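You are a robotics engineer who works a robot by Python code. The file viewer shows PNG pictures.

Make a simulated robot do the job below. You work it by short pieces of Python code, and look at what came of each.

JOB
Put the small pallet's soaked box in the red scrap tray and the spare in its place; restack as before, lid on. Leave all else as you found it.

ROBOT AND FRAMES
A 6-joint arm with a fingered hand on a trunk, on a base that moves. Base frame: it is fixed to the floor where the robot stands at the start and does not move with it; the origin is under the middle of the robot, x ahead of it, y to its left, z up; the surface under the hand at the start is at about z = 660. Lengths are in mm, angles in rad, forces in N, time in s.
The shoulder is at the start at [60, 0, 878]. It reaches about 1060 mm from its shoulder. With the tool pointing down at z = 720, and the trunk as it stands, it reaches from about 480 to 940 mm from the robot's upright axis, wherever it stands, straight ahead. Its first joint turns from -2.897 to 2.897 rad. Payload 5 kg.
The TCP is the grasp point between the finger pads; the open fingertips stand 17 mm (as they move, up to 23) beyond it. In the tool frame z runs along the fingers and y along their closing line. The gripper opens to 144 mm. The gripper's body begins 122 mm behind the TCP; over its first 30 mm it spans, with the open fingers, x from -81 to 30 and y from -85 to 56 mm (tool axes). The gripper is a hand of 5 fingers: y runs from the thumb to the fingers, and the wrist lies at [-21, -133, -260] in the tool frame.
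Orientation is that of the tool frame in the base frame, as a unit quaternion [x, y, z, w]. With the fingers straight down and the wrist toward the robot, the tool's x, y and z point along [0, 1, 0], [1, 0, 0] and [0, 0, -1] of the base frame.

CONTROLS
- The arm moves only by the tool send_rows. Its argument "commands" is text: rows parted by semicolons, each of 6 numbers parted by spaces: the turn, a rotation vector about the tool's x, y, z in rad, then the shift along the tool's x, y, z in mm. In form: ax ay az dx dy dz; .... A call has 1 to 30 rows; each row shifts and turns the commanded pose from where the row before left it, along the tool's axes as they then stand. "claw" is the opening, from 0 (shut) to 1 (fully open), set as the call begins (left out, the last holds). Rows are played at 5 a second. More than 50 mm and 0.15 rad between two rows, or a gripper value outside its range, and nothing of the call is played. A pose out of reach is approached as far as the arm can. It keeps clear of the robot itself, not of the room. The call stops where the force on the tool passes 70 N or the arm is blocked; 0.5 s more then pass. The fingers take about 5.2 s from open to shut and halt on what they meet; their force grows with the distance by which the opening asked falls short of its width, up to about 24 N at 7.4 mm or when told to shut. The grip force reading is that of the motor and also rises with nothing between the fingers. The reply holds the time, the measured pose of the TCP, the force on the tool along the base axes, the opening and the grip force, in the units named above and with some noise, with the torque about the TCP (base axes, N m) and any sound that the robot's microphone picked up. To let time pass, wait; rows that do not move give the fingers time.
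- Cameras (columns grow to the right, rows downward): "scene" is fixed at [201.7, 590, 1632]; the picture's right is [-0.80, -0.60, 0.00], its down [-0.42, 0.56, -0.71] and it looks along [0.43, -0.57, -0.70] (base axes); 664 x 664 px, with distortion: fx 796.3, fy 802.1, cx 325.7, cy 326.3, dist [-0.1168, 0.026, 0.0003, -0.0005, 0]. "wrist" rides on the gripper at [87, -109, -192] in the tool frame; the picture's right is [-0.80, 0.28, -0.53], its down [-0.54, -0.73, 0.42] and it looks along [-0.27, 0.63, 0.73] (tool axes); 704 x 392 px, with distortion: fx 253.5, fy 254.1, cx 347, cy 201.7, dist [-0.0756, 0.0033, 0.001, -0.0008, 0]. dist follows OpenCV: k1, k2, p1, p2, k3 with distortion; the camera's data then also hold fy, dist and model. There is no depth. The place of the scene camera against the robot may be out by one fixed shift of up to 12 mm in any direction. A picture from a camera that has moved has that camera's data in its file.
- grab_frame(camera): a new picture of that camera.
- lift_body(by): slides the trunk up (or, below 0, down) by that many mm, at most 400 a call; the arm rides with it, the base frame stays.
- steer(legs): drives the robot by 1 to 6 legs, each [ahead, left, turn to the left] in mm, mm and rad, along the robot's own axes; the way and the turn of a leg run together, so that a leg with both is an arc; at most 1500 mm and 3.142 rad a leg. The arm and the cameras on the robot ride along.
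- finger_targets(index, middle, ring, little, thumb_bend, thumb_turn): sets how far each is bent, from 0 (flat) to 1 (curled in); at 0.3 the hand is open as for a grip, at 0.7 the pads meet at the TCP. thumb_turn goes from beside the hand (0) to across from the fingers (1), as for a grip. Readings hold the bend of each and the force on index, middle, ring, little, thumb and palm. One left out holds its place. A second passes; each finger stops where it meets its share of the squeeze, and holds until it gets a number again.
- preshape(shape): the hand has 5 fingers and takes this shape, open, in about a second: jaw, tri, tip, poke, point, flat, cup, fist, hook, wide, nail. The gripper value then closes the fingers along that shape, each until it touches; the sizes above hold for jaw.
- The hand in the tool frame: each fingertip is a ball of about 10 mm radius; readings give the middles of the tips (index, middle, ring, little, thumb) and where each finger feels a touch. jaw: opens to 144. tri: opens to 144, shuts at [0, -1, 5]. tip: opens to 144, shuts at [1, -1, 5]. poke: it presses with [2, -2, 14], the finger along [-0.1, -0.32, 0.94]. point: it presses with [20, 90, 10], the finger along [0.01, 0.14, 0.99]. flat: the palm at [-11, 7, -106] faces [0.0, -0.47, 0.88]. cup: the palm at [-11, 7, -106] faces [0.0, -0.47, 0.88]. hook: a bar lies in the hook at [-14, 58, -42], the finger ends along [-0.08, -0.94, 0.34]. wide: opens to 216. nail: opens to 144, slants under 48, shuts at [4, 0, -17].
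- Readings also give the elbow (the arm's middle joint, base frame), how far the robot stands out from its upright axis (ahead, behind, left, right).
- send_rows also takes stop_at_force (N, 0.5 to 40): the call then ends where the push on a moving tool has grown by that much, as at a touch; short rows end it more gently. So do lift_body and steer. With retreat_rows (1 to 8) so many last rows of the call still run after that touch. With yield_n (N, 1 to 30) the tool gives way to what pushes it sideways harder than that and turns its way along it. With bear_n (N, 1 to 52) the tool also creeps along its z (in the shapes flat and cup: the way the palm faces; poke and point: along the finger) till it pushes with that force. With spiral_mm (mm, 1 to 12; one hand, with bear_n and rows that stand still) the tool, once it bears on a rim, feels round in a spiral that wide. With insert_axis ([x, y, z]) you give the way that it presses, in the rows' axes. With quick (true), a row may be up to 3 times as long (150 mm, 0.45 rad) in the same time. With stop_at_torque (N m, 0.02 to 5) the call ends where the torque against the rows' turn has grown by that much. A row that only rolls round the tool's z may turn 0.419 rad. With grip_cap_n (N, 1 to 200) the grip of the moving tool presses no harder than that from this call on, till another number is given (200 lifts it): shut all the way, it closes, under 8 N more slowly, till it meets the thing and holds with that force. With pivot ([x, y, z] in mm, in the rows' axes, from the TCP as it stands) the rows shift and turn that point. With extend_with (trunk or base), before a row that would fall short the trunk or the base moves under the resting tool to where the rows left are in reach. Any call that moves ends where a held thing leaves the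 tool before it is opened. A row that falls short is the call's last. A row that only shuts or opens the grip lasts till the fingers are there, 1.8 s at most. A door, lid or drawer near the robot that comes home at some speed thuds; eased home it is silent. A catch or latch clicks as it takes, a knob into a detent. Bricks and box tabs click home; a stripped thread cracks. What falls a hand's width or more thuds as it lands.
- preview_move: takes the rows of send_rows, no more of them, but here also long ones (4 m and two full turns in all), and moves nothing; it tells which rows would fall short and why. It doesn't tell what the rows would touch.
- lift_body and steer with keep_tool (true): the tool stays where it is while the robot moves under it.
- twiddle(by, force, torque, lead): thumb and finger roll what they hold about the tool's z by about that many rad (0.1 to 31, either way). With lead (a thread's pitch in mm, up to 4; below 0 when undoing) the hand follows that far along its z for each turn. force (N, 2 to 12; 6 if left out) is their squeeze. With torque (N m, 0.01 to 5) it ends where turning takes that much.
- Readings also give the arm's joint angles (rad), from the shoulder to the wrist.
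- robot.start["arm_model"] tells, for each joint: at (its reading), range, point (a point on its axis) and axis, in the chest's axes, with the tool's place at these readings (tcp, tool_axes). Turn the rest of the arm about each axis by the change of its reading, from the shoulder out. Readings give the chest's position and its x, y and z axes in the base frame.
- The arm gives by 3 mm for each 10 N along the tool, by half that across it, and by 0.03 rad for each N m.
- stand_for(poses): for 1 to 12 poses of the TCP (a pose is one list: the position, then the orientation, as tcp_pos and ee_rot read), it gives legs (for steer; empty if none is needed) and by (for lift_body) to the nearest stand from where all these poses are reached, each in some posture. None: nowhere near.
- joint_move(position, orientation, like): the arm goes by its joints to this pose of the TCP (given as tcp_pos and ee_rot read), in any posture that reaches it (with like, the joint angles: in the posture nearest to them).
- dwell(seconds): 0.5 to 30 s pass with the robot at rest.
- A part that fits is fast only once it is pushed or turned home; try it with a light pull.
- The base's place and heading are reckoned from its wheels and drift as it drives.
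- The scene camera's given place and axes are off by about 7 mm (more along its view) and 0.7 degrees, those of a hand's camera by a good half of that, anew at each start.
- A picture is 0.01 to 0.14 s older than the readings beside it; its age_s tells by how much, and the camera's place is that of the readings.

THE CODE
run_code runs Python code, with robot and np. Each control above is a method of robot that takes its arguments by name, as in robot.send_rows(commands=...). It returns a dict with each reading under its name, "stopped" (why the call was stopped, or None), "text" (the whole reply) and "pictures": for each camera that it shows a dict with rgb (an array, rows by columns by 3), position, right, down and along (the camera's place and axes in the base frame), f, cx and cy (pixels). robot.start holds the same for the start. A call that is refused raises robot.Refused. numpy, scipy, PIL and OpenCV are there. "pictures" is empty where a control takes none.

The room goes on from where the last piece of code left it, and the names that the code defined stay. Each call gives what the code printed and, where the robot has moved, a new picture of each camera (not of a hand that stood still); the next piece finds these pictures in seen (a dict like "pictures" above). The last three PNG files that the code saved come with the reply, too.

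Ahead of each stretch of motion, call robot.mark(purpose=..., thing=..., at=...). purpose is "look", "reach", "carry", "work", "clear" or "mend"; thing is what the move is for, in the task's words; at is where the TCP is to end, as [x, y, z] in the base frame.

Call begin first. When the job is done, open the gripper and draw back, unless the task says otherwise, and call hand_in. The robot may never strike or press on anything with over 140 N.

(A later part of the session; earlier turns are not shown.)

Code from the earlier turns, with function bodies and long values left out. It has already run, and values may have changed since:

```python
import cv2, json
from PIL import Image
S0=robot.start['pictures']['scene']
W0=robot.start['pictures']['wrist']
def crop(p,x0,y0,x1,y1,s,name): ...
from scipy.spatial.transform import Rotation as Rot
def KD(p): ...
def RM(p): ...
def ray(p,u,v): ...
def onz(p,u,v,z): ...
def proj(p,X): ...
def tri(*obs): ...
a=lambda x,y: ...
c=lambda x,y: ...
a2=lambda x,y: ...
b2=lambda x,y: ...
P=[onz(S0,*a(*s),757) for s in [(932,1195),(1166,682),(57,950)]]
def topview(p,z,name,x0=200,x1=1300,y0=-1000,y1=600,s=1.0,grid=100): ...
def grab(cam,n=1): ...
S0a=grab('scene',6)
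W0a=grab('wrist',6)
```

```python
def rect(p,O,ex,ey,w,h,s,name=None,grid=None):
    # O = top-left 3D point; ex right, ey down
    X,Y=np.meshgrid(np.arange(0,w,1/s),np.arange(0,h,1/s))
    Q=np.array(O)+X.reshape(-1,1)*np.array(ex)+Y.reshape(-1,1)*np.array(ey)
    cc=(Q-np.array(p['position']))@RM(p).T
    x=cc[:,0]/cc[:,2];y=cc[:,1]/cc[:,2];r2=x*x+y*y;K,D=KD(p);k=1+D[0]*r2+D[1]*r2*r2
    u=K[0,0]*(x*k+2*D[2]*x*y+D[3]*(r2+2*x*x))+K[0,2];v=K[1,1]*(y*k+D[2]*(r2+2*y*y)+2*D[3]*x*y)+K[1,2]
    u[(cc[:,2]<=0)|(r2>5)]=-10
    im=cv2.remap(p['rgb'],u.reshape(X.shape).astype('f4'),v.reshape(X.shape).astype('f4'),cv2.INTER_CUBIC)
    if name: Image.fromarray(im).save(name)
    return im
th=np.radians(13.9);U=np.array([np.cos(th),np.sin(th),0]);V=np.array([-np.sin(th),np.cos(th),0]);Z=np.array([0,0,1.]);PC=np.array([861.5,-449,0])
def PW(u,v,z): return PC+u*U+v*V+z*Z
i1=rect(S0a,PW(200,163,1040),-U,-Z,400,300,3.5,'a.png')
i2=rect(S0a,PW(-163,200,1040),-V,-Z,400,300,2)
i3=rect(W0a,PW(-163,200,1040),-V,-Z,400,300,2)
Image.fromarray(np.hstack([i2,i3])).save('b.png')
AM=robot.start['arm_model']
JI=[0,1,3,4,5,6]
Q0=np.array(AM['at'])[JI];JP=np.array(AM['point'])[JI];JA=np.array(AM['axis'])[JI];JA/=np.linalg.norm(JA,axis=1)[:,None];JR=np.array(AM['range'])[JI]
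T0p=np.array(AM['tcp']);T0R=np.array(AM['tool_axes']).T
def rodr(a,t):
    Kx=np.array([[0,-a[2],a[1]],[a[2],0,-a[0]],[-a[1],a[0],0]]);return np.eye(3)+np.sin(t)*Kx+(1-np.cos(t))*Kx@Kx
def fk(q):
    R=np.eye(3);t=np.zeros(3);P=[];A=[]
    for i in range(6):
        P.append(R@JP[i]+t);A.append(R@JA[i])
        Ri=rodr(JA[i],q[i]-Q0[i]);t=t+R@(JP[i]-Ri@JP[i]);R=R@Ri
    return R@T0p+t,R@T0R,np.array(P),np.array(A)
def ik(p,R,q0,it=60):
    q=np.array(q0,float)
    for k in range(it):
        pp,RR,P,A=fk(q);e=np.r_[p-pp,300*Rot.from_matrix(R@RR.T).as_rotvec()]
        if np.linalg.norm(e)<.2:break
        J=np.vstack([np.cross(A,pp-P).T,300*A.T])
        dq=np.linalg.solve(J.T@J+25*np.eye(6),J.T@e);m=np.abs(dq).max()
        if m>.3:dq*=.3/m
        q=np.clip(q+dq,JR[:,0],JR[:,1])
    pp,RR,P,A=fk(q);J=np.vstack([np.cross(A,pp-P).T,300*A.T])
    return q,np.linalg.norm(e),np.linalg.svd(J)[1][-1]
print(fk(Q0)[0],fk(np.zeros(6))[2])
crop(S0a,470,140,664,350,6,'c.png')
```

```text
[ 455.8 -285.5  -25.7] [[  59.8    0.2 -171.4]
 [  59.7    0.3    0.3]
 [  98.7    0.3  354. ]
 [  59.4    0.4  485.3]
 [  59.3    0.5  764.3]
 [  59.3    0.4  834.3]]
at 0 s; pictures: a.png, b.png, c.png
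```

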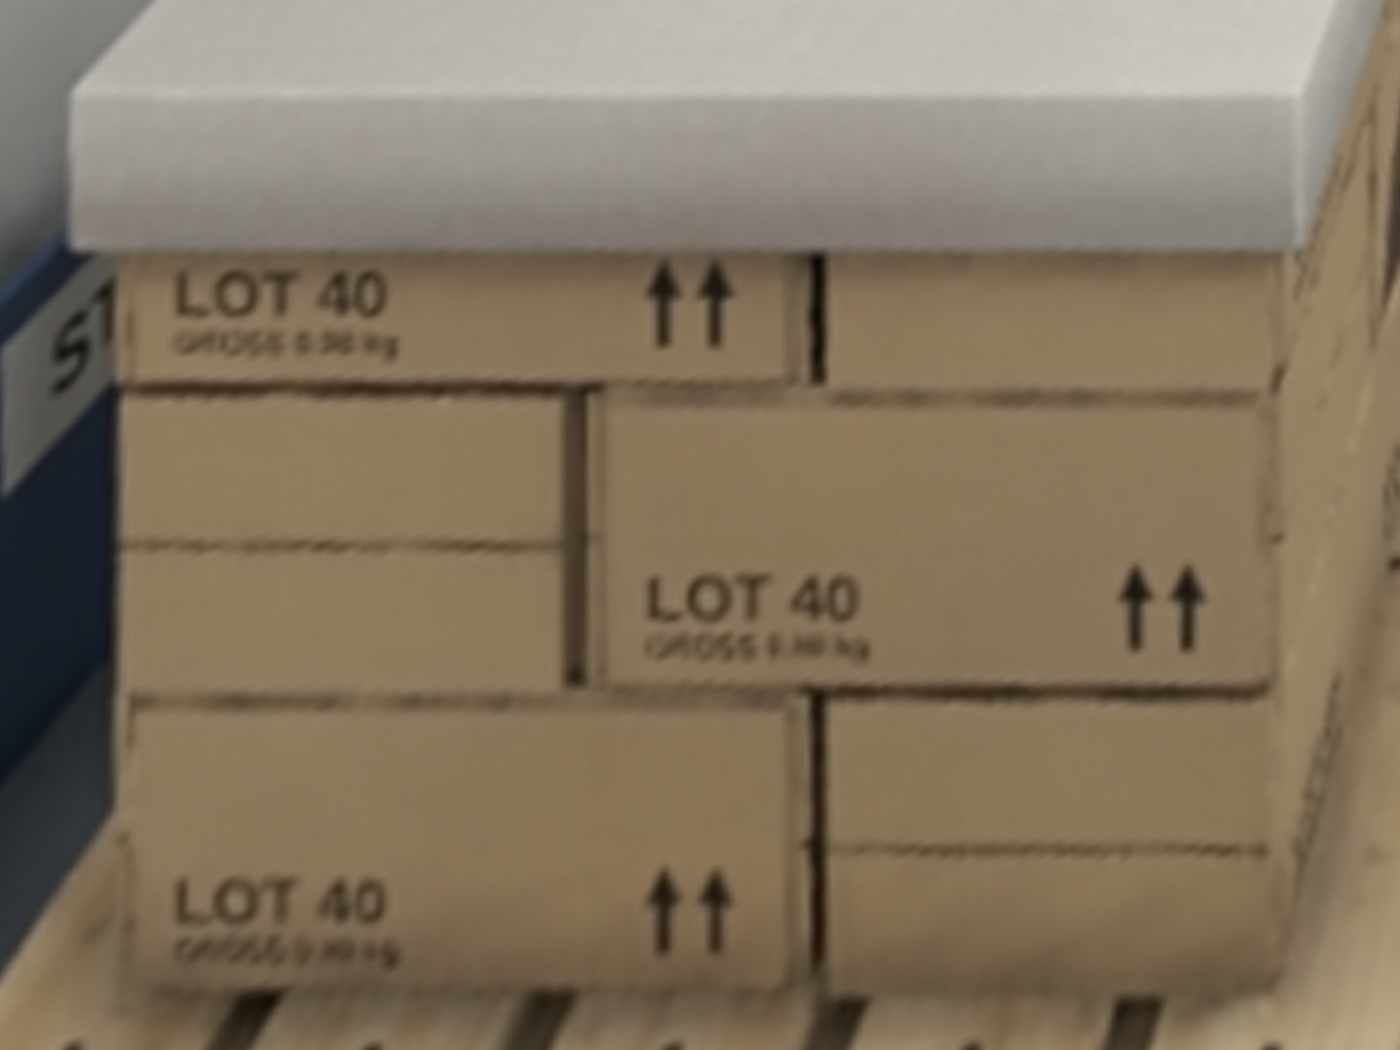

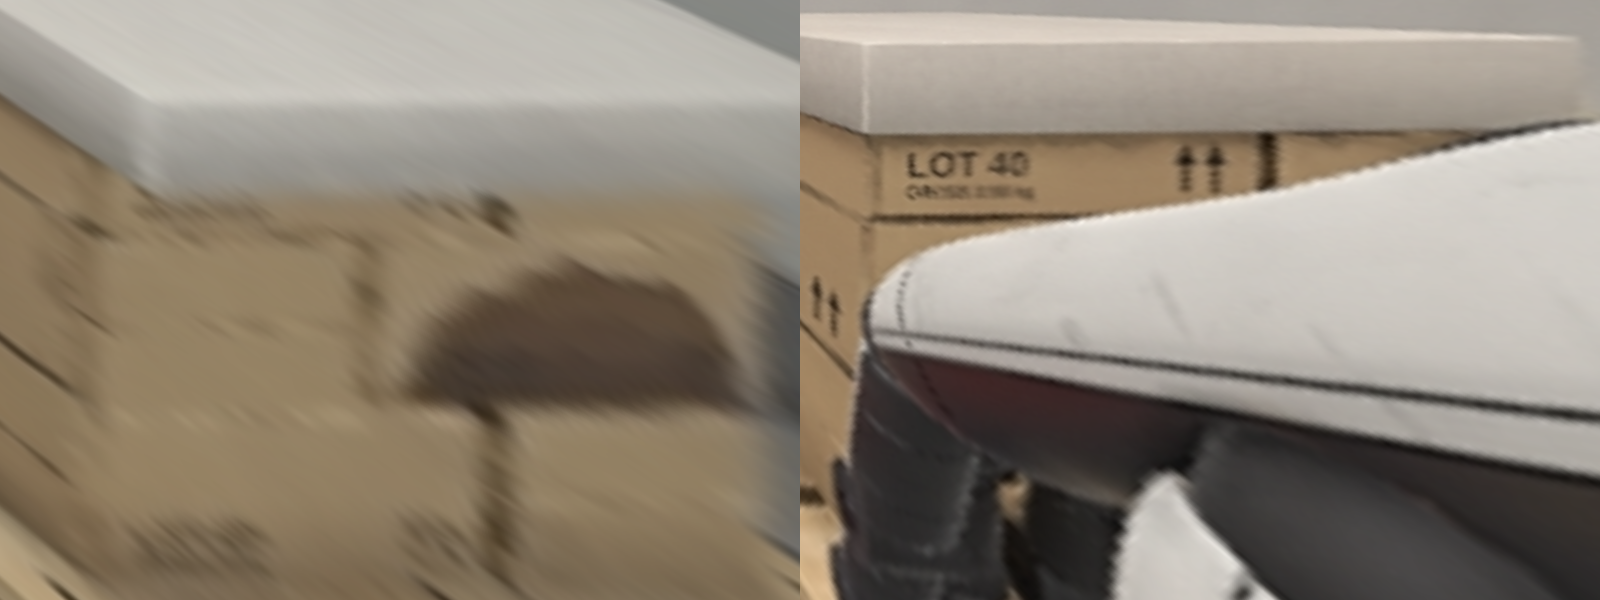

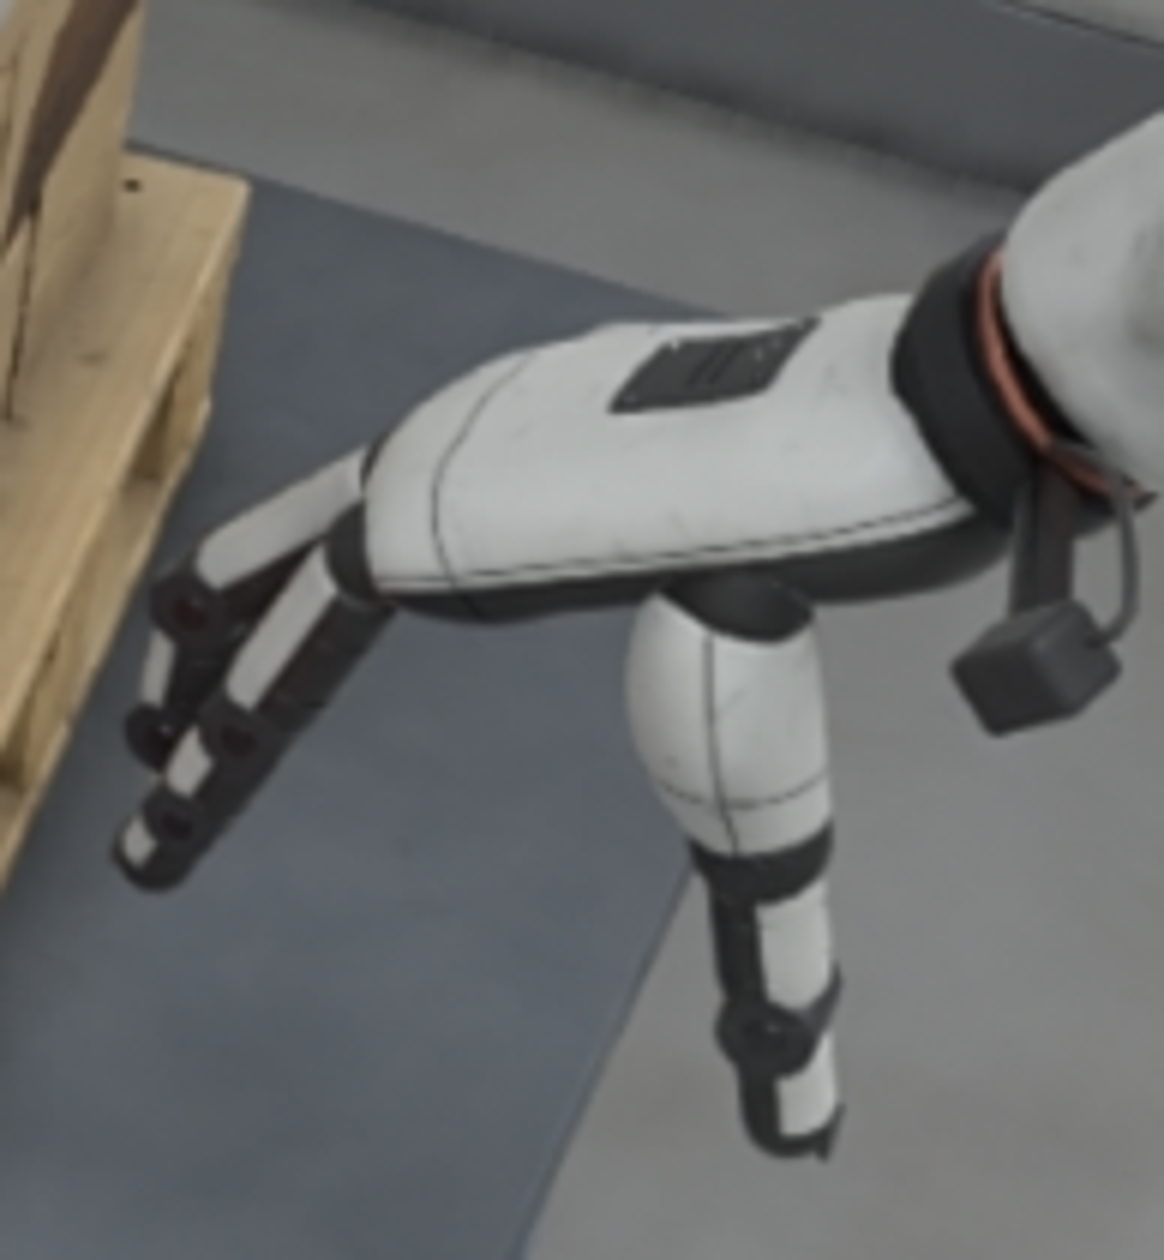

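```python
from scipy.spatial.transform import Slerp
np.set_printoptions(precision=2,suppress=True,linewidth=170)
topview(S0a,0,'a.png',x0=-400,x1=1000,y0=-1400,y1=300,s=.6)
topview(W0a,0,'b.png',x0=-400,x1=1000,y0=-1400,y1=300,s=.6)
Image.fromarray(np.vstack([np.array(Image.open('a.png')),np.array(Image.open('b.png'))])).save('a.png')
tp=np.array(robot.start['tcp_pos'])
im=rect(S0a,tp+[130,9,220],[-1,0,0],[0,0,-1],300,260,4)
for k in range(0,300,20):
    cv2.line(im,((k+10)*4,0),((k+10)*4,1040),(0,255,255),1);cv2.putText(im,str(120-k),((k+10)*4,12),0,.45,(255,255,0),1)
for k in range(0,260,20):
    cv2.line(im,(0,k*4),(1200,k*4),(0,255,255),1);cv2.putText(im,str(k-220),(0,k*4),0,.45,(255,255,0),1)
Image.fromarray(im).save('b.png')
tt=np.radians(8.4);NN=np.array([np.cos(tt),np.sin(tt),0]);SS=np.array([-np.sin(tt),np.cos(tt),0])
def TW(n,s,z): return (n+387)*NN+s*SS+z*Z
def Rdown(h):
    h=np.radians(h);y=np.array([np.cos(h),np.sin(h),0]);return np.c_[np.cross(y,-Z),y,-Z]
def Rup(h,pitch=0):  # palm up, fingers along heading h, pitched down by pitch
    h=np.radians(h);z=np.array([np.cos(h),np.sin(h),0]);R=np.c_[np.cross(-Z,z),-Z,z]
    return rodr(np.cross(Z,z),np.radians(pitch))@R
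def sim(wps,chest,q,verbose=True,names=None):
    out=[]
    for i in range(1,len(wps)):
        (p0,R0),(p1,R1)=wps[i-1],wps[i];sl=Slerp([0,1],Rot.from_matrix([R0,R1]));me=0;ms=1e9;q_in=q.copy();tv=np.zeros(6)
        n=int(max(np.linalg.norm(p1-p0)/12,Rot.from_matrix(R0.T@R1).magnitude()/.05))+2
        for t in np.linspace(0,1,n):
            qn,e,s=ik(p0+(p1-p0)*t-chest,sl(t).as_matrix(),q);tv+=abs(qn-q);q=qn;me=max(me,e);ms=min(ms,s)
        if verbose: print(names[i] if names else i,'q',q,'err %.1f sv %.0f'%(me,ms),'travel',tv.round(1))
    return q
Rs=Rdown(0);AX7=np.array([0,.602,.798])
Rmid=Rdown(7)@rodr(np.array([0,.7071,.7071]),np.pi/2)
for ch in ([50,-440,1080],):
    ch=np.array(ch,float)
    L=[('start',ch+T0p,Rs),('mid',PW(-270,0,1020),Rmid),('prelid',PW(-240,0,1000),Rup(14,8)),('lid',PW(-182,0,1000),Rup(14,8)),('up',PW(-182,0,1070),Rup(14,8)),
     ('arc',TW(170,-240,1060),Rup(10,8)),('arc2',TW(-60,-175,900),Rup(8.4,8)),('liddown',TW(-140,-175,683),Rup(8.4,8)),('back',TW(-170,-175,683),Rup(8.4,8)),('rise',TW(-160,-175,830),Rup(8.4,8)),
     ('mid',TW(100,-260,1050),Rmid),('overA',PW(-101,0,1070),Rdown(14)),('A',PW(-136,68,1000),Rdown(14)),('Aout',TW(73,-540,1010),Rdown(10)),('Apark',TW(73,-540,728),Rdown(10)),('Aup',TW(73,-540,1050),Rdown(0)),
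     ('overB',PW(-60,-101,1060),Rdown(-76)),('B',PW(-60,-101,1000),Rdown(-76)),('Bout',TW(90,-780,1020),Rdown(0)),('Bpark',TW(90,-780,728),Rdown(0)),('Bup',TW(90,-780,980),Rdown(0)),('S',PW(-136,-62,912),Rdown(14)),('Sout',PW(-280,-40,930),Rdown(14)),('Sout2',PW(-280,250,900),Rdown(14)),('tray',np.array([725,30,735.]),Rdown(14)),('spare',np.array([476,225,730.]),Rdown(14))]
    sim([(p,R) for n,p,R in L],ch,Q0.copy(),names=[n for n,p,R in L])
```

```text
mid q [ 0.58 -0.09  2.36  0.95  0.76 -0.27] err 0.2 sv 77 travel [0.3 0.  0.3 0.6 0.2 1.2]
prelid q [ 0.35 -0.15  2.52  1.27  0.48  1.19] err 0.1 sv 44 travel [0.2 0.1 0.2 0.3 0.3 1.5]
lid q [ 0.26 -0.01  2.38  1.32  0.41  1.25] err 0.1 sv 39 travel [0.1 0.1 0.1 0.  0.1 0.1]
up q [ 0.26 -0.14  2.31  0.84  0.5   1.73] err 0.0 sv 39 travel [0.  0.1 0.1 0.5 0.1 0.5]
arc q [-0.79 -0.21  2.51 -1.36  0.52  3.  ] err 506.6 sv 21 travel [1.1 0.2 0.3 2.2 0.6 1.3]
arc2 q [-1.74  0.15  2.57 -1.6   1.13  3.  ] err 755.6 sv 50 travel [0.9 0.4 0.1 0.3 0.6 0. ]
liddown q [-1.84  0.92  2.33 -1.8   0.91 -0.08] err 867.8 sv 89 travel [0.3 0.8 0.2 0.7 0.3 3.6]
back q [-1.94  0.92  2.32 -1.68  0.9  -0.1 ] err 0.2 sv 90 travel [0.1 0.  0.  0.1 0.  0. ]
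rise q [-1.9   0.4   2.52 -1.45  0.99 -0.55] err 0.2 sv 91 travel [0.  0.5 0.2 0.2 0.1 0.5]
mid q [-0.52 -0.48  2.57 -0.55  0.27 -3.  ] err 319.3 sv 23 travel [1.4 1.  0.  1.2 0.7 2.4]
overA q [ 0.16  0.27  1.59  0.16  0.82 -0.84] err 793.3 sv 19 travel [0.7 0.8 1.  2.  0.7 5.7]
A q [ 0.06  0.18  1.89  0.26  0.56 -0.75] err 0.2 sv 65 travel [0.1 0.1 0.3 0.1 0.3 0.1]
Aout q [ 0.24 -0.32  2.38  0.34  0.62 -0.93] err 0.2 sv 59 travel [0.2 0.5 0.5 0.1 0.1 0.2]
Apark q [ 0.24  0.44  2.5   2.44  0.55 -3.  ] err 32.2 sv 29 travel [0.  0.8 0.2 2.1 0.6 2.1]
Aup q [ 0.17 -0.4   2.34  0.01  0.66 -0.46] err 32.2 sv 21 travel [0.1 0.8 0.3 2.4 0.8 2.5]
overB q [-0.    0.68  1.01 -1.12  1.59  0.98] err 0.0 sv 59 travel [0.2 1.1 1.3 1.1 1.  1.5]
B q [-0.    0.7   1.12 -1.09  1.45  1.12] err 0.1 sv 69 travel [0.  0.  0.1 0.  0.1 0.1]
Bout q [ 0.69  0.06  1.98  0.44  0.8  -1.32] err 0.1 sv 60 travel [0.7 0.6 0.9 1.5 1.2 2.4]
Bpark q [ 0.69  0.62  2.09  1.68  0.47 -2.52] err 0.0 sv 46 travel [0.  0.6 0.2 1.2 0.4 1.2]
Bup q [ 0.69  0.11  2.03  0.55  0.71 -1.4 ] err 0.0 sv 46 travel [0.  0.5 0.1 1.1 0.3 1.1]
S q [ 0.29  0.43  1.79  0.61  0.54 -1.28] err 0.2 sv 62 travel [0.4 0.3 0.2 0.1 0.2 0.1]
Sout q [ 0.43  0.08  2.21  0.76  0.58 -1.56] err 0.2 sv 61 travel [0.1 0.3 0.4 0.1 0.  0.3]
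Sout2 q [-0.37 -0.08  2.48 -0.66  0.14  0.69] err 0.2 sv 13 travel [0.8 0.2 0.3 1.5 0.5 2.2]
tray q [-0.7   0.98  1.33 -0.98  0.41  1.12] err 0.2 sv 15 travel [0.3 1.1 1.1 1.3 0.3 1.4]
spare q [-1.19  1.03  1.26 -1.12  0.77  1.44] err 0.2 sv 43 travel [0.5 0.1 0.2 0.2 0.4 0.3]
at 0 s; pictures: a.png, b.png
```

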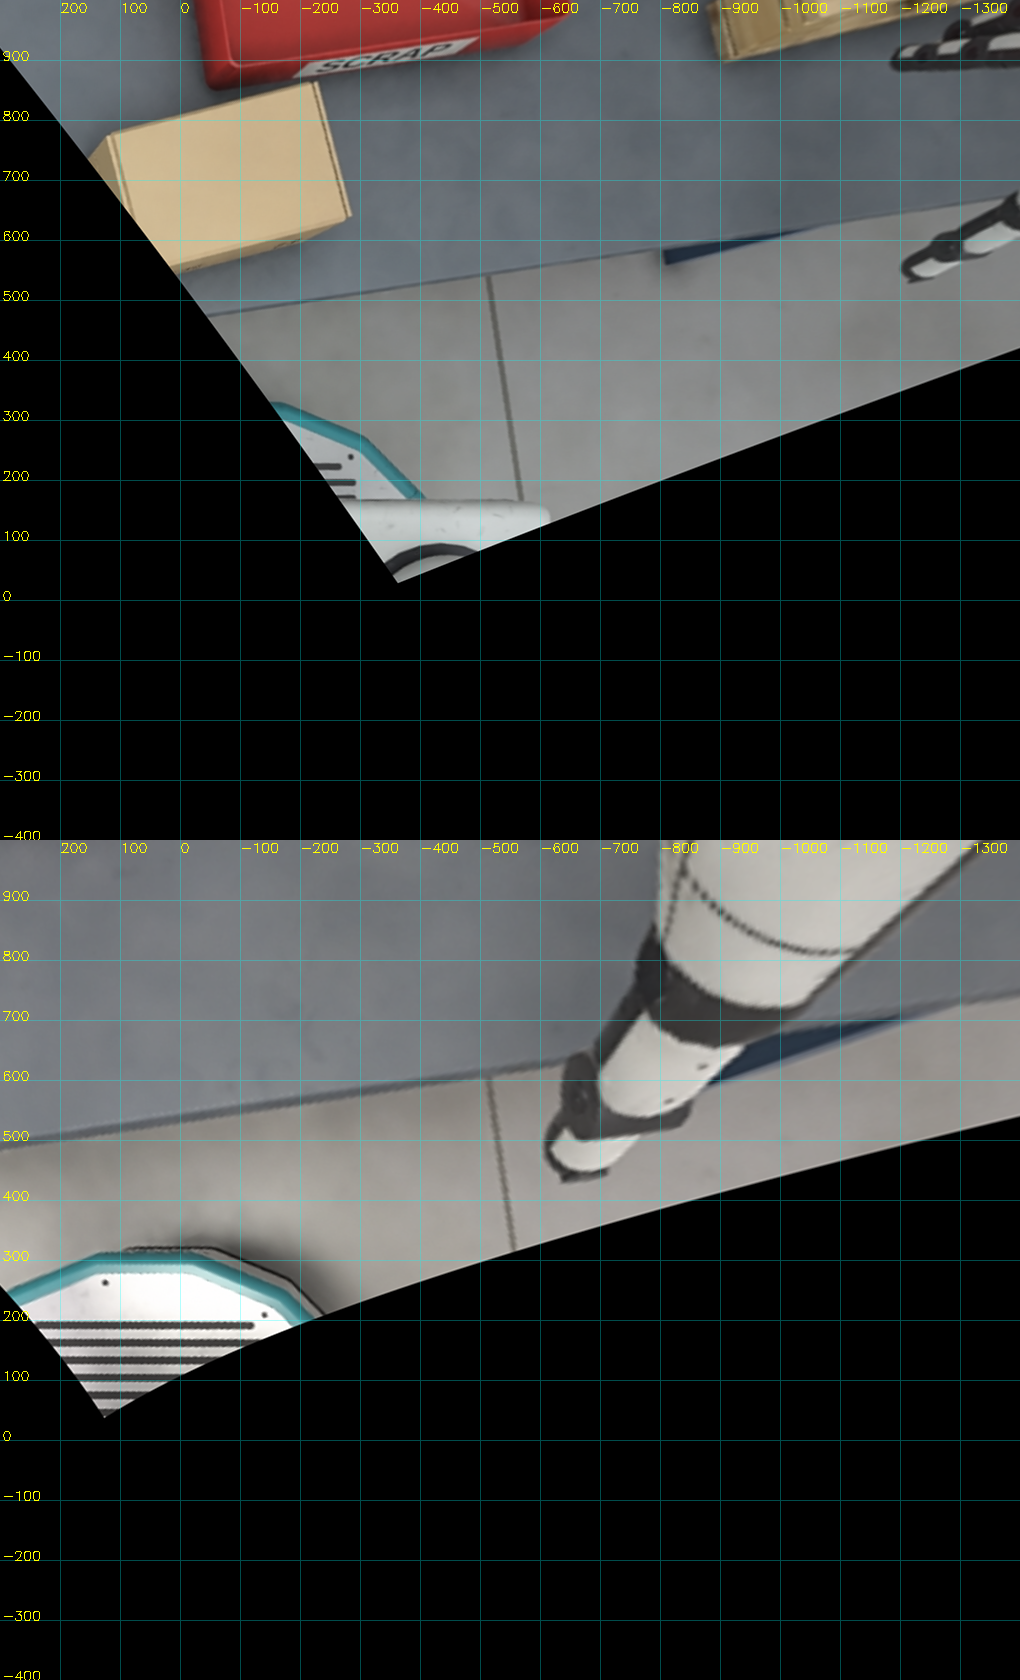

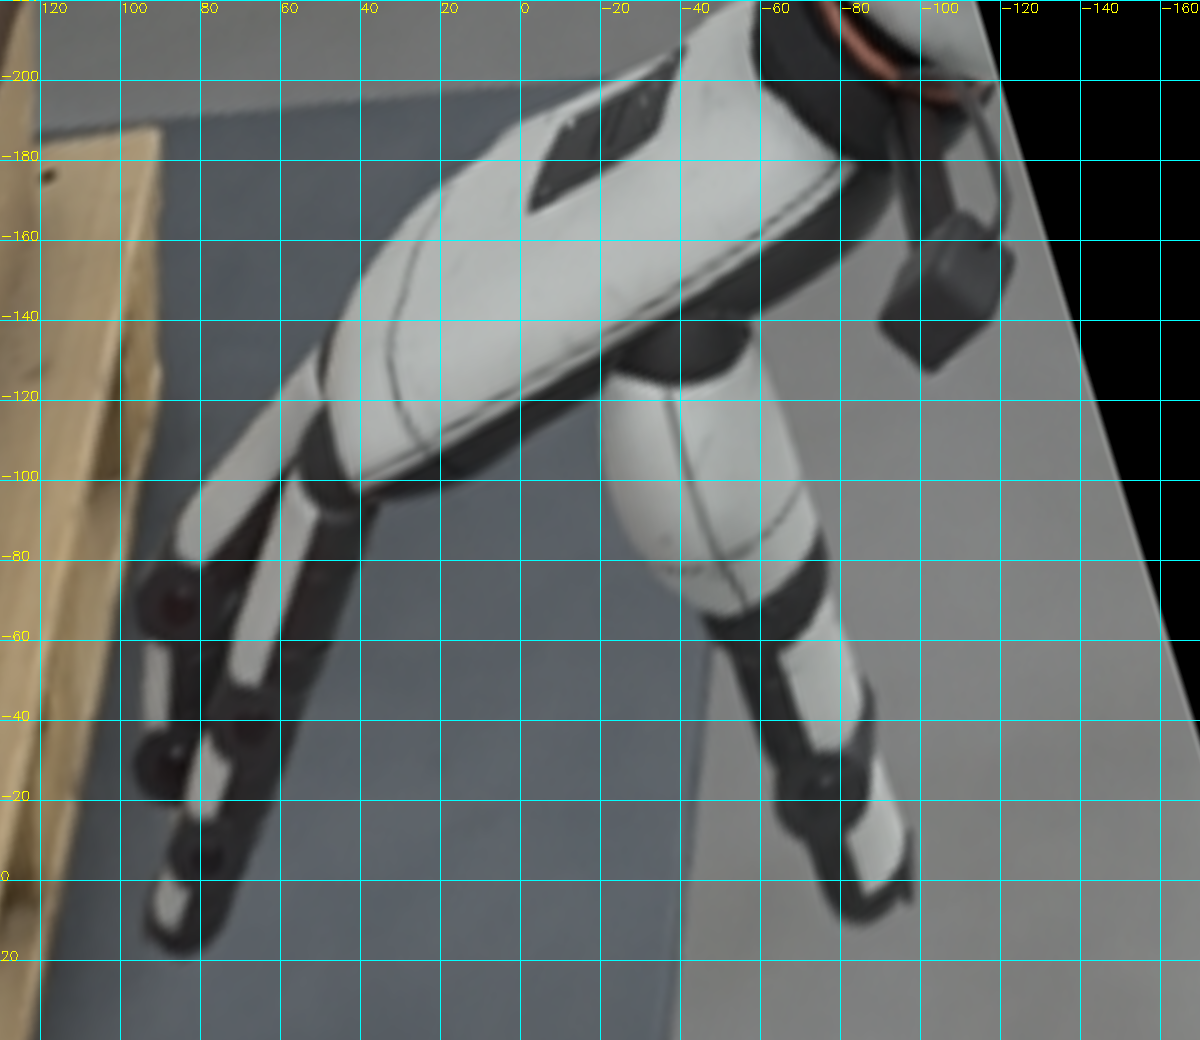

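```python
for ch in ([60,-270,1000],[60,-270,1060]):
    ch=np.array(ch,float);print(ch)
    L=[('start',ch+T0p,Rs),('mid',PW(-300,0,1020),Rmid),('prelid',PW(-240,0,1000),Rup(14,9)),('lid',PW(-182,0,1000),Rup(14,9)),('up',PW(-182,0,1080),Rup(14,0)),
     ('arc',PW(-330,-200,1080),Rup(14,0)),('arc2',PW(-570,-230,1060),Rup(14,0)),('liddown',PW(-570,-230,683),Rup(14,9)),('back',PW(-610,-230,683),Rup(14,9)),('rise',PW(-600,-230,830),Rup(14,9)),
     ('mid',PW(-330,-100,1020),Rmid),('overA',PW(-101,0,1070),Rdown(14)),('A',PW(-136,68,1010),Rdown(14)),('Aout',TW(73,-500,1010),Rdown(14)),('Apark',TW(73,-500,738),Rdown(14)),('Aup',TW(73,-500,1050),Rdown(0)),
     ('overB',PW(-60,-101,1060),Rdown(-76)),('B',PW(-60,-101,1010),Rdown(-76)),('Bout',PW(-290,100,1020),Rdown(-76)),('Bpark',TW(112,-270,738),Rdown(-76)),('Bup',TW(112,-300,950),Rdown(-50)),('S',PW(-136,-62,922),Rdown(14)),('Sout',PW(-170,-40,1030),Rdown(14)),('Sout2',PW(-170,280,1030),Rdown(14)),('tray',np.array([735,50,745.]),Rdown(8)),('spare',np.array([476,225,738.]),Rdown(14)),('Sout2',PW(-170,280,1030),Rdown(14))]
    sim([(p,R) for n,p,R in L],ch,Q0.copy(),names=[n for n,p,R in L])
crop(S0a,480,120,664,430,4,'a.png')
crop(W0a,280,250,704,392,3,'b.png')
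print(onz(W0,508,364,660),onz(W0,503,320,660),onz(W0,0,193,660),onz(W0,290,305,660))
```

```text
[  60. -270. 1000.]
mid q [ 0.97  0.06  1.98  0.56  1.24 -0.37] err 0.2 sv 104 travel [0.1 0.2 0.2 0.2 0.3 1.1]
prelid q [ 0.78 -0.06  2.19  0.7   0.95  1.25] err 0.1 sv 97 travel [0.2 0.1 0.2 0.1 0.3 1.6]
lid q [0.66 0.03 2.09 0.72 0.86 1.37] err 0.1 sv 88 travel [0.1 0.1 0.1 0.  0.1 0.1]
up q [ 0.71 -0.06  2.07  0.83  0.97  1.27] err 0.1 sv 88 travel [0.  0.1 0.  0.1 0.1 0.1]
arc q [1.17 0.3  1.64 0.57 1.45 0.94] err 0.2 sv 96 travel [0.5 0.4 0.4 0.3 0.5 0.3]
arc2 q [1.59 0.44 1.5  0.28 1.88 0.52] err 0.2 sv 106 travel [0.4 0.1 0.2 0.3 0.4 0.4]
liddown q [1.55 0.96 1.58 0.56 1.22 0.35] err 0.1 sv 106 travel [0.  0.5 0.2 0.3 0.7 0.2]
back q [1.62 0.98 1.54 0.49 1.28 0.33] err 0.1 sv 106 travel [0.1 0.  0.  0.1 0.1 0. ]
rise q [1.6  0.68 1.63 0.38 1.45 0.44] err 0.1 sv 106 travel [0.  0.3 0.1 0.1 0.2 0.1]
mid q [ 1.09  0.29  1.69  0.47  1.39 -0.45] err 0.1 sv 111 travel [0.5 0.4 0.2 0.1 0.1 0.9]
overA q [ 0.46  0.38  1.25  0.13  1.23 -1.18] err 0.1 sv 89 travel [0.6 0.1 0.4 0.3 0.2 0.7]
A q [ 0.4   0.19  1.65  0.26  0.97 -1.16] err 0.2 sv 89 travel [0.1 0.2 0.4 0.1 0.3 0. ]
Aout q [ 0.64 -0.25  2.12  0.33  1.09 -1.47] err 0.2 sv 103 travel [0.2 0.4 0.5 0.1 0.1 0.3]
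Apark q [ 0.64  0.23  2.4   1.3   0.56 -2.34] err 0.0 sv 58 travel [0.  0.5 0.3 1.  0.5 0.9]
Aup q [ 0.58 -0.34  2.1   0.17  1.02 -1.05] err 0.0 sv 58 travel [0.1 0.6 0.3 1.1 0.5 1.3]
overB q [ 0.25  0.77  0.67 -1.07  1.67  0.59] err 0.0 sv 42 travel [0.3 1.1 1.4 1.2 1.  1.7]
B q [ 0.25  0.73  0.86 -1.03  1.51  0.74] err 0.2 sv 42 travel [0.  0.  0.2 0.  0.2 0.2]
Bout q [ 0.07 -0.17  2.02 -1.06  1.37  1.1 ] err 0.2 sv 58 travel [0.2 0.9 1.2 0.1 0.2 0.4]
Bpark q [-0.51  0.34  2.22 -1.1   1.11  2.13] err 0.2 sv 118 travel [0.6 0.5 0.3 0.1 0.3 1. ]
Bup q [-0.4  -0.23  2.25 -1.07  1.22  1.29] err 0.2 sv 118 travel [0.1 0.6 0.1 0.1 0.1 0.8]
S q [ 0.58  0.49  1.45  0.38  0.97 -1.43] err 0.0 sv 55 travel [1.  0.7 0.8 1.5 1.2 2.7]
Sout q [ 0.59  0.32  1.43  0.24  1.18 -1.37] err 0.1 sv 95 travel [0.  0.2 0.  0.1 0.2 0.1]
Sout2 q [ 0.   -0.17  2.    0.02  0.81 -0.59] err 0.2 sv 82 travel [0.6 0.5 0.6 0.2 0.4 0.8]
tray q [-0.52  0.63  1.71 -0.97  0.34  1.09] err 0.2 sv 37 travel [0.5 0.8 0.4 1.  0.5 1.7]
spare q [-1.09  0.51  1.94 -1.3   0.6   1.68] err 0.1 sv 37 travel [0.6 0.1 0.2 0.4 0.3 0.6]
Sout2 q [ 0.   -0.17  2.    0.02  0.81 -0.59] err 0.2 sv 50 travel [1.1 0.7 0.6 1.3 0.5 2.3]
[  60. -270. 1060.]
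mid q [ 0.97  0.13  2.05  0.67  1.14 -0.48] err 0.2 sv 104 travel [0.1 0.2 0.2 0.3 0.2 1. ]
prelid q [0.78 0.04 2.25 0.87 0.85 1.08] err 0.1 sv 86 travel [0.2 0.1 0.2 0.2 0.3 1.6]
lid q [0.66 0.12 2.15 0.91 0.77 1.19] err 0.1 sv 78 travel [0.1 0.1 0.1 0.  0.1 0.1]
up q [0.71 0.02 2.15 0.99 0.89 1.09] err 0.1 sv 78 travel [0.  0.1 0.  0.1 0.1 0.1]
arc q [1.17 0.36 1.72 0.65 1.37 0.85] err 0.2 sv 88 travel [0.5 0.3 0.4 0.3 0.5 0.2]
arc2 q [1.59 0.49 1.57 0.33 1.77 0.47] err 0.1 sv 110 travel [0.4 0.1 0.2 0.3 0.4 0.4]
liddown q [1.55 1.09 1.51 0.61 1.18 0.31] err 0.1 sv 102 travel [0.  0.6 0.2 0.3 0.6 0.2]
back q [1.62 1.11 1.47 0.54 1.23 0.29] err 0.1 sv 101 travel [0.1 0.  0.  0.1 0.1 0. ]
rise q [1.6  0.79 1.61 0.43 1.36 0.4 ] err 0.1 sv 101 travel [0.  0.3 0.1 0.1 0.1 0.1]
mid q [ 1.09  0.35  1.76  0.56  1.29 -0.53] err 0.2 sv 110 travel [0.5 0.4 0.2 0.1 0.1 0.9]
overA q [ 0.46  0.39  1.38  0.22  1.07 -1.21] err 0.1 sv 95 travel [0.6 0.1 0.4 0.3 0.2 0.7]
A q [ 0.4   0.23  1.75  0.37  0.83 -1.22] err 0.2 sv 92 travel [0.1 0.2 0.4 0.1 0.2 0. ]
Aout q [ 0.64 -0.2   2.23  0.45  0.94 -1.55] err 0.2 sv 92 travel [0.2 0.4 0.5 0.1 0.1 0.3]
Apark q [ 0.64  0.41  2.38  1.6   0.57 -2.69] err 0.0 sv 56 travel [0.  0.6 0.2 1.2 0.4 1.1]
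Aup q [ 0.58 -0.31  2.22  0.28  0.86 -1.1 ] err 0.0 sv 55 travel [0.1 0.7 0.2 1.3 0.4 1.6]
overB q [ 0.25  0.73  0.89 -1.02  1.48  0.76] err 0.0 sv 60 travel [0.3 1.  1.3 1.3 1.  1.9]
B q [ 0.25  0.73  1.01 -1.    1.35  0.88] err 0.2 sv 60 travel [0.  0.  0.1 0.  0.1 0.1]
Bout q [ 0.07 -0.12  2.13 -1.06  1.23  1.26] err 0.2 sv 69 travel [0.2 0.9 1.1 0.1 0.2 0.4]
Bpark q [-0.51  0.5   2.21 -1.15  1.    2.3 ] err 0.2 sv 108 travel [0.6 0.6 0.3 0.1 0.2 1. ]
Bup q [-0.4  -0.15  2.34 -1.1   1.08  1.48] err 0.2 sv 108 travel [0.1 0.6 0.1 0.1 0.1 0.8]
S q [ 0.58  0.55  1.52  0.49  0.86 -1.5 ] err 0.0 sv 37 travel [1.  0.7 0.8 1.7 1.3 3. ]
Sout q [ 0.59  0.34  1.55  0.34  1.04 -1.42] err 0.1 sv 89 travel [0.  0.2 0.  0.2 0.2 0.1]
Sout2 q [ 0.   -0.13  2.11  0.12  0.64 -0.61] err 0.2 sv 67 travel [0.6 0.5 0.6 0.3 0.4 0.8]
tray q [-0.52  0.74  1.7  -1.28  0.28  1.44] err 0.2 sv 24 travel [0.5 0.9 0.4 1.4 0.5 2.1]
spare q [-1.09  0.64  1.93 -1.49  0.55  1.92] err 0.2 sv 29 travel [0.6 0.1 0.2 0.3 0.3 0.5]
Sout2 q [ 0.   -0.13  2.11  0.12  0.64 -0.61] err 0.2 sv 34 travel [1.1 0.8 0.6 1.7 0.6 2.5]
[ 534.53 -883.81  660.  ] [ 639.61 -872.3   660.  ] [391.86  60.57 660.  ] [ 444.92 -314.07  660.  ]
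at 0 s; pictures: a.png, b.png
```

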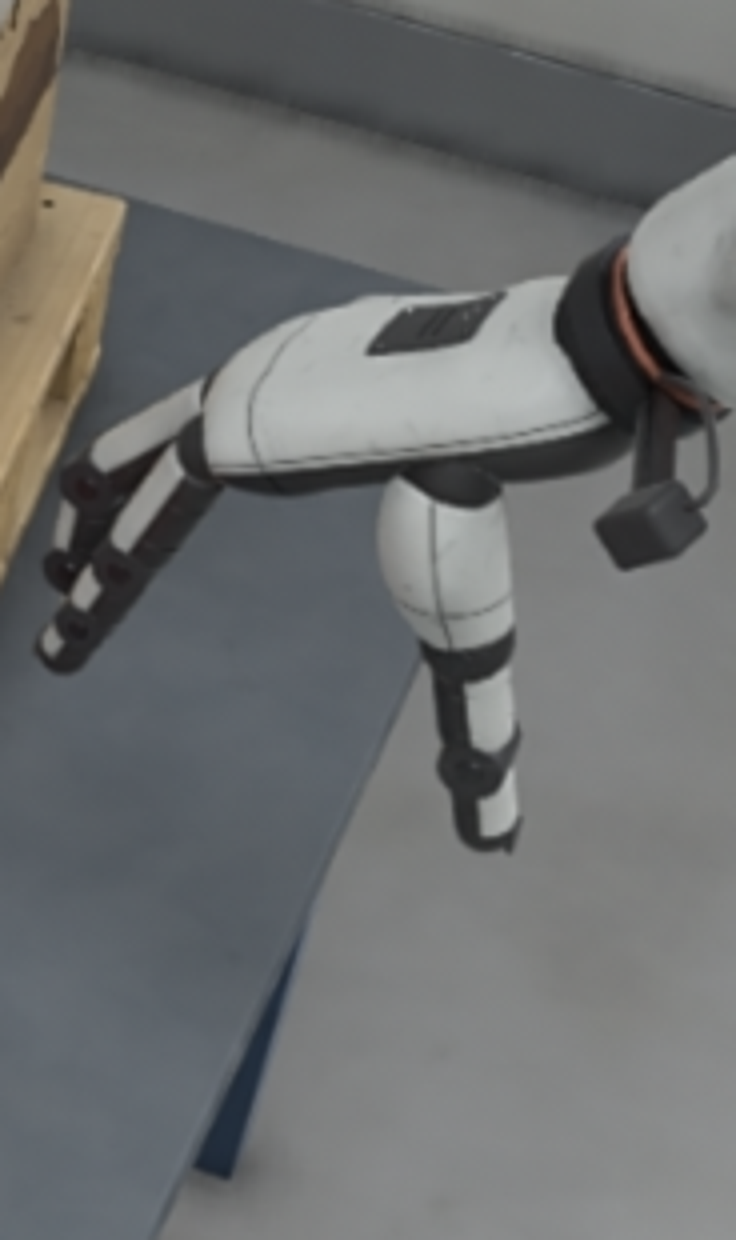

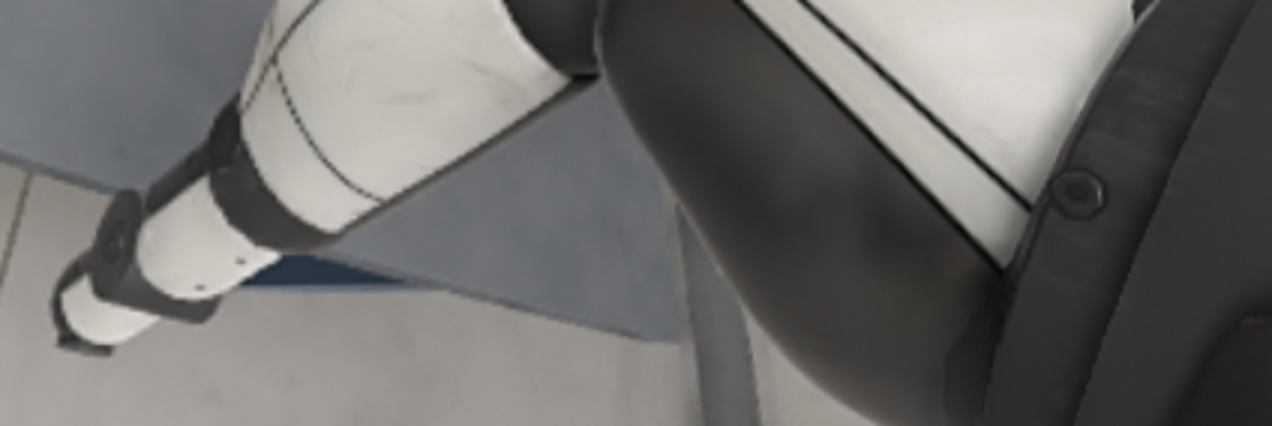

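```python
LOG={}
def show(r):
    global last;last=r
    print({k:r[k] for k in r if k not in('pictures','text','chest axes','stands out','elbow','trunk travel left (down, up)')})
def snap(name,n=4):
    LOG[name]=dict(S=grab('scene',n),W=grab('wrist',n),r=last);return LOG[name]['S'],LOG[name]['W']
LOG['0']=dict(S=S0a,W=W0a,r=robot.start)
robot.mark(purpose='reach',thing='lid',at=PW(-182,0,1000).round().tolist())
show(robot.lift_body(by=130))
S1,W1=snap('1')
show(robot.steer(legs=[[65,-275,0]]))
S2,W2=snap('2')
crop(W1,0,0,704,392,2,'a.png');crop(W2,0,0,704,392,2,'b.png')
```

```text
{'stopped': None, 'time_s': 2.1, 'tcp_pos': [457.3, -286.0, 980.5], 'ee_rot': [0.707, 0.708, 0.0, 0.0], 'force': [0.0, -0.1, -0.3], 'moment': [0.01, 0.03, -0.01], 'finger_gap': 143.9, 'grip_force': 0.0, 'shape': 'jaw', 'bend': [0.3, 0.3, 0.3, 0.3, 0.3, 0.97], 'finger forces': [0.0, 0.0, 0.0, 0.1, 0.1, 0.1], 'fingertips': [[8.4, 80.9, 4.8], [-15.6, 82.1, 5.4], [-39.1, 82.7, 0.9], [-61.3, 80.2, -26.4], [0.0, -83.4, 2.5]], 'joint angles': [0.862, -0.08, 0.0, 2.047, 0.401, 0.977, -1.491], 'robot x, y, heading': [0.2, -4.6, -0.005], 'chest position': [-0.2, -0.1, 1006.8]}
{'stopped': None, 'time_s': 4.2, 'tcp_pos': [523.3, -563.2, 980.5], 'ee_rot': [0.705, 0.709, 0.001, 0.0], 'force': [0.9, 0.2, 0.0], 'moment': [0.0, 0.01, -0.01], 'finger_gap': 143.9, 'grip_force': 0.0, 'shape': 'jaw', 'bend': [0.3, 0.3, 0.3, 0.3, 0.3, 0.97], 'finger forces': [0.0, 0.1, 0.0, 0.0, 0.0, 0.0], 'fingertips': [[8.4, 80.9, 4.8], [-15.6, 82.1, 5.4], [-39.1, 82.7, 0.9], [-61.3, 80.2, -26.4], [0.0, -83.4, 2.5]], 'joint angles': [0.862, -0.08, 0.0, 2.046, 0.401, 0.981, -1.491], 'robot x, y, heading': [66.3, -281.8, 0.007], 'chest position': [63.9, -281.5, 1007.6]}
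at 4 s; pictures: scene, wrist, a.png, b.png
```

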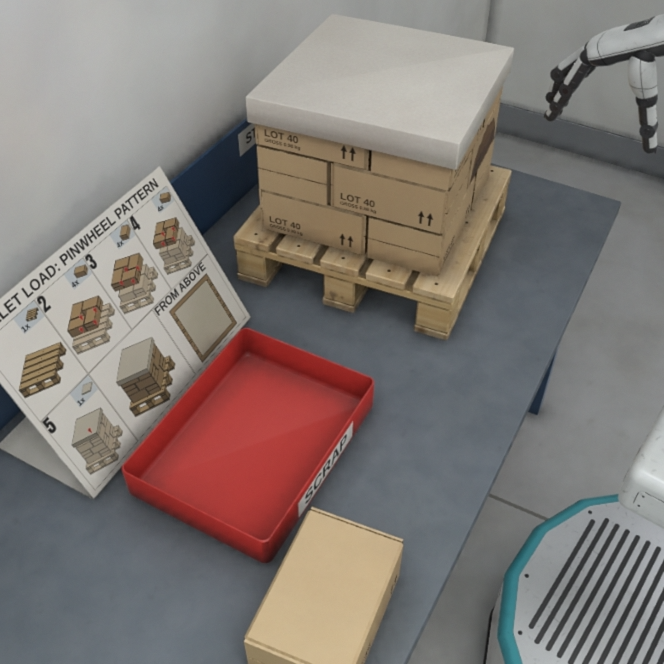

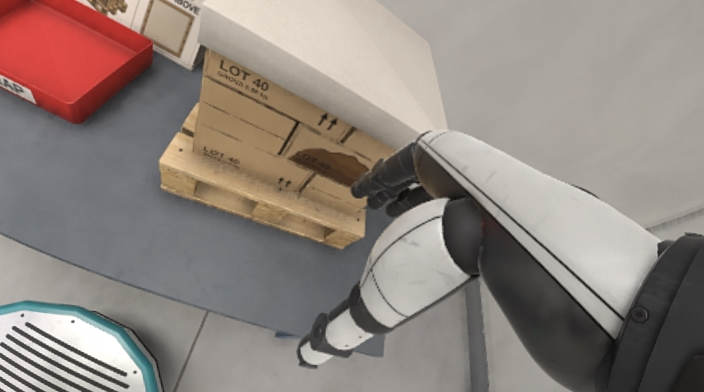

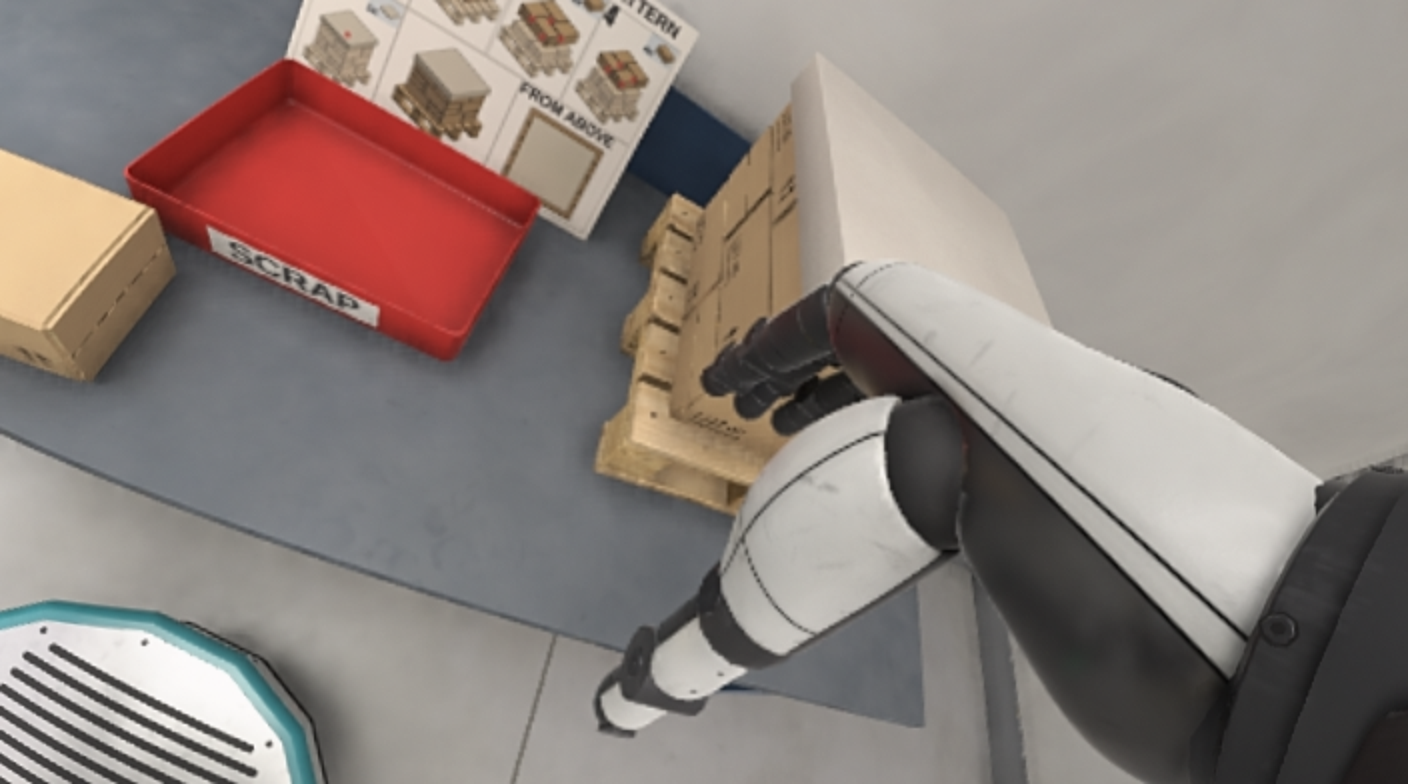

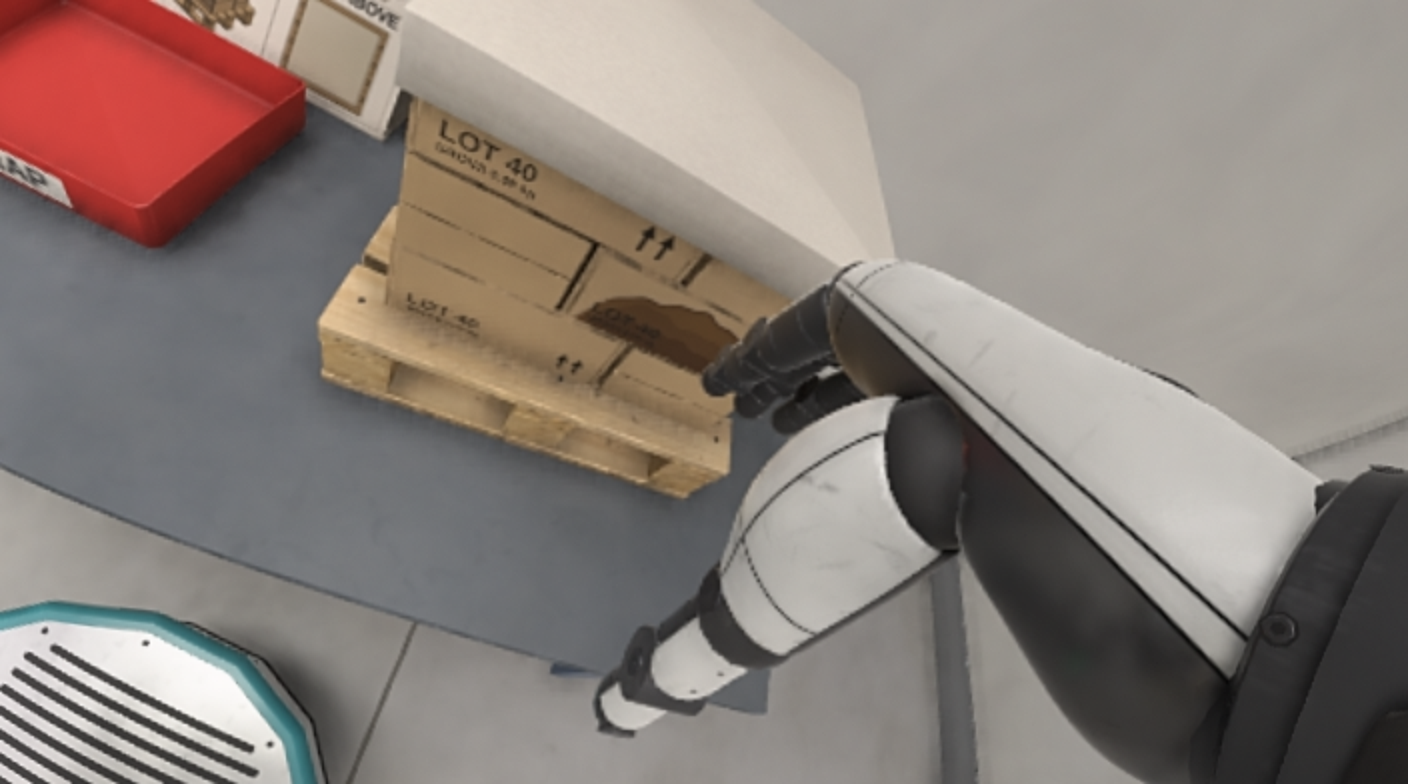

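```python
def meas(r=None):
    r=r or last;return np.array(r['tcp_pos'],float),Rot.from_quat(r['ee_rot']).as_matrix()
def PL(p): d=np.array(p)-PC;return np.array([d@U,d@V,d[2]])
def TL(p): p=np.array(p);return np.array([p@NN-387,p@SS,p[2]])
CMD=meas()
def path(wps,start,step=40,rstep=.13,blend=40,acc=14):
    W=[start]+[(np.array(p,float),R) for p,R in wps];k=step/rstep
    d=[max(np.linalg.norm(W[i+1][0]-W[i][0]),k*Rot.from_matrix(W[i][1].T@W[i+1][1]).magnitude(),1e-6) for i in range(len(W)-1)]
    s=np.r_[0,np.cumsum(d)];sl=Slerp(s,Rot.from_matrix([w[1] for w in W]));P=np.array([w[0] for w in W])
    lin=lambda x:np.array([np.interp(x,s,P[:,j]) for j in range(3)])
    bl=blend if np.ndim(blend) else [blend]*(len(W)-2)
    def at(x):
        x=min(max(x,0),s[-1])
        for i in range(1,len(W)-1):
            b=min(bl[i-1],d[i-1]*.5,d[i]*.5)
            if b>1e-3 and abs(x-s[i])<b:
                t=(x-s[i]+b)/(2*b);return (1-t)**2*lin(s[i]-b)+2*t*(1-t)*P[i]+t*t*lin(s[i]+b),sl(x).as_matrix()
        return lin(x),sl(x).as_matrix()
    n=1
    while True:
        v=np.array([min(step,acc*(i+.7),acc*(n-i-.3)) for i in range(n)])
        if v.sum()>=s[-1]:break
        n+=1
    return [at(x) for x in np.cumsum(v)/v.sum()*s[-1]]
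def rows_of(ps,start):
    out=[];p0,R0=start
    for p,R in ps:
        out.append(' '.join('%.5f'%x for x in Rot.from_matrix(R0.T@R).as_rotvec())+' '+' '.join('%.3f'%x for x in R0.T@(p-p0)));p0,R0=p,R
    return out
def check(ps):
    q=np.array(last['joint angles'])[JI];ch=np.array(last['chest position']);Rc=np.array(last['chest axes']).T;me=0;ms=1e9;mq=0
    for p,R in ps:
        qn,e,s=ik(Rc.T@(p-ch),Rc.T@R,q);mq=max(mq,abs(qn-q).max());q=qn;me=max(me,e);ms=min(ms,s)
    return me,ms,mq,q
def brief(r):
    global last;last=r;p,R=meas(r)
    print('t',r['time_s'],'stop',r['stopped'],'| uvz',PL(p),'nsz',TL(p),'| meas-cmd',np.array([(p-CMD[0])@U,(p-CMD[0])@V,(p-CMD[0])[2]]),np.degrees(Rot.from_matrix(R@CMD[1].T).as_rotvec()))
    print('   F',r['force'],'M',r['moment'],'gap',r['finger_gap'],'grip',r['grip_force'],'ff',r['finger forces'],'bend',r['bend'])
    print('   tips',r['fingertips'],{k:r[k] for k in r if k not in robot.start})
def go(wps,claw=None,hold=0,dry=False,step=40,rstep=.13,blend=40,acc=14,**kw):
    global CMD
    ps=path(wps,CMD,step,rstep,blend,acc);me,ms,mq,q=check(ps)
    rows=rows_of(ps,CMD)+['0 0 0 0 0 0']*hold
    print('rows',len(rows),'ikerr %.1f sv %.0f maxdq %.2f'%(me,ms,mq),q)
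    if dry: print(robot.preview_move(commands=';'.join(rows[:30]))['text']);return ps
    assert me<3 and len(rows)<=30
    if claw is not None: kw['claw']=claw
    r=robot.send_rows(commands=';'.join(rows),**kw)
    CMD=ps[-1];brief(r)
    if r['stopped']: CMD=meas(r)
    return r
def still(n=1,**kw):
    r=robot.send_rows(commands=';'.join(['0 0 0 0 0 0']*n),**kw);brief(r);return r
print(PL(CMD[0]))
wp=[(PW(-310,-12,992),Rmid),(PW(-232,-3,999),Rup(13.9,9))]
go(wp,dry=True,rstep=.14);
```

```text
[-355.73  -29.61  980.5 ]
rows 24 ikerr 0.0 sv 92 maxdq 0.17 [ 0.76 -0.06  2.21  0.73  0.91  1.25]
every row is in reach
fingertips at the last pose, as now bent (base frame): [[631.0, -519.0, 919.0], [626.0, -494.0, 918.0], [614.0, -473.0, 918.0], [584.0, -458.0, 925.0], [652.0, -504.0, 1081.0]]
at 4 s; pictures: scene, wrist
```

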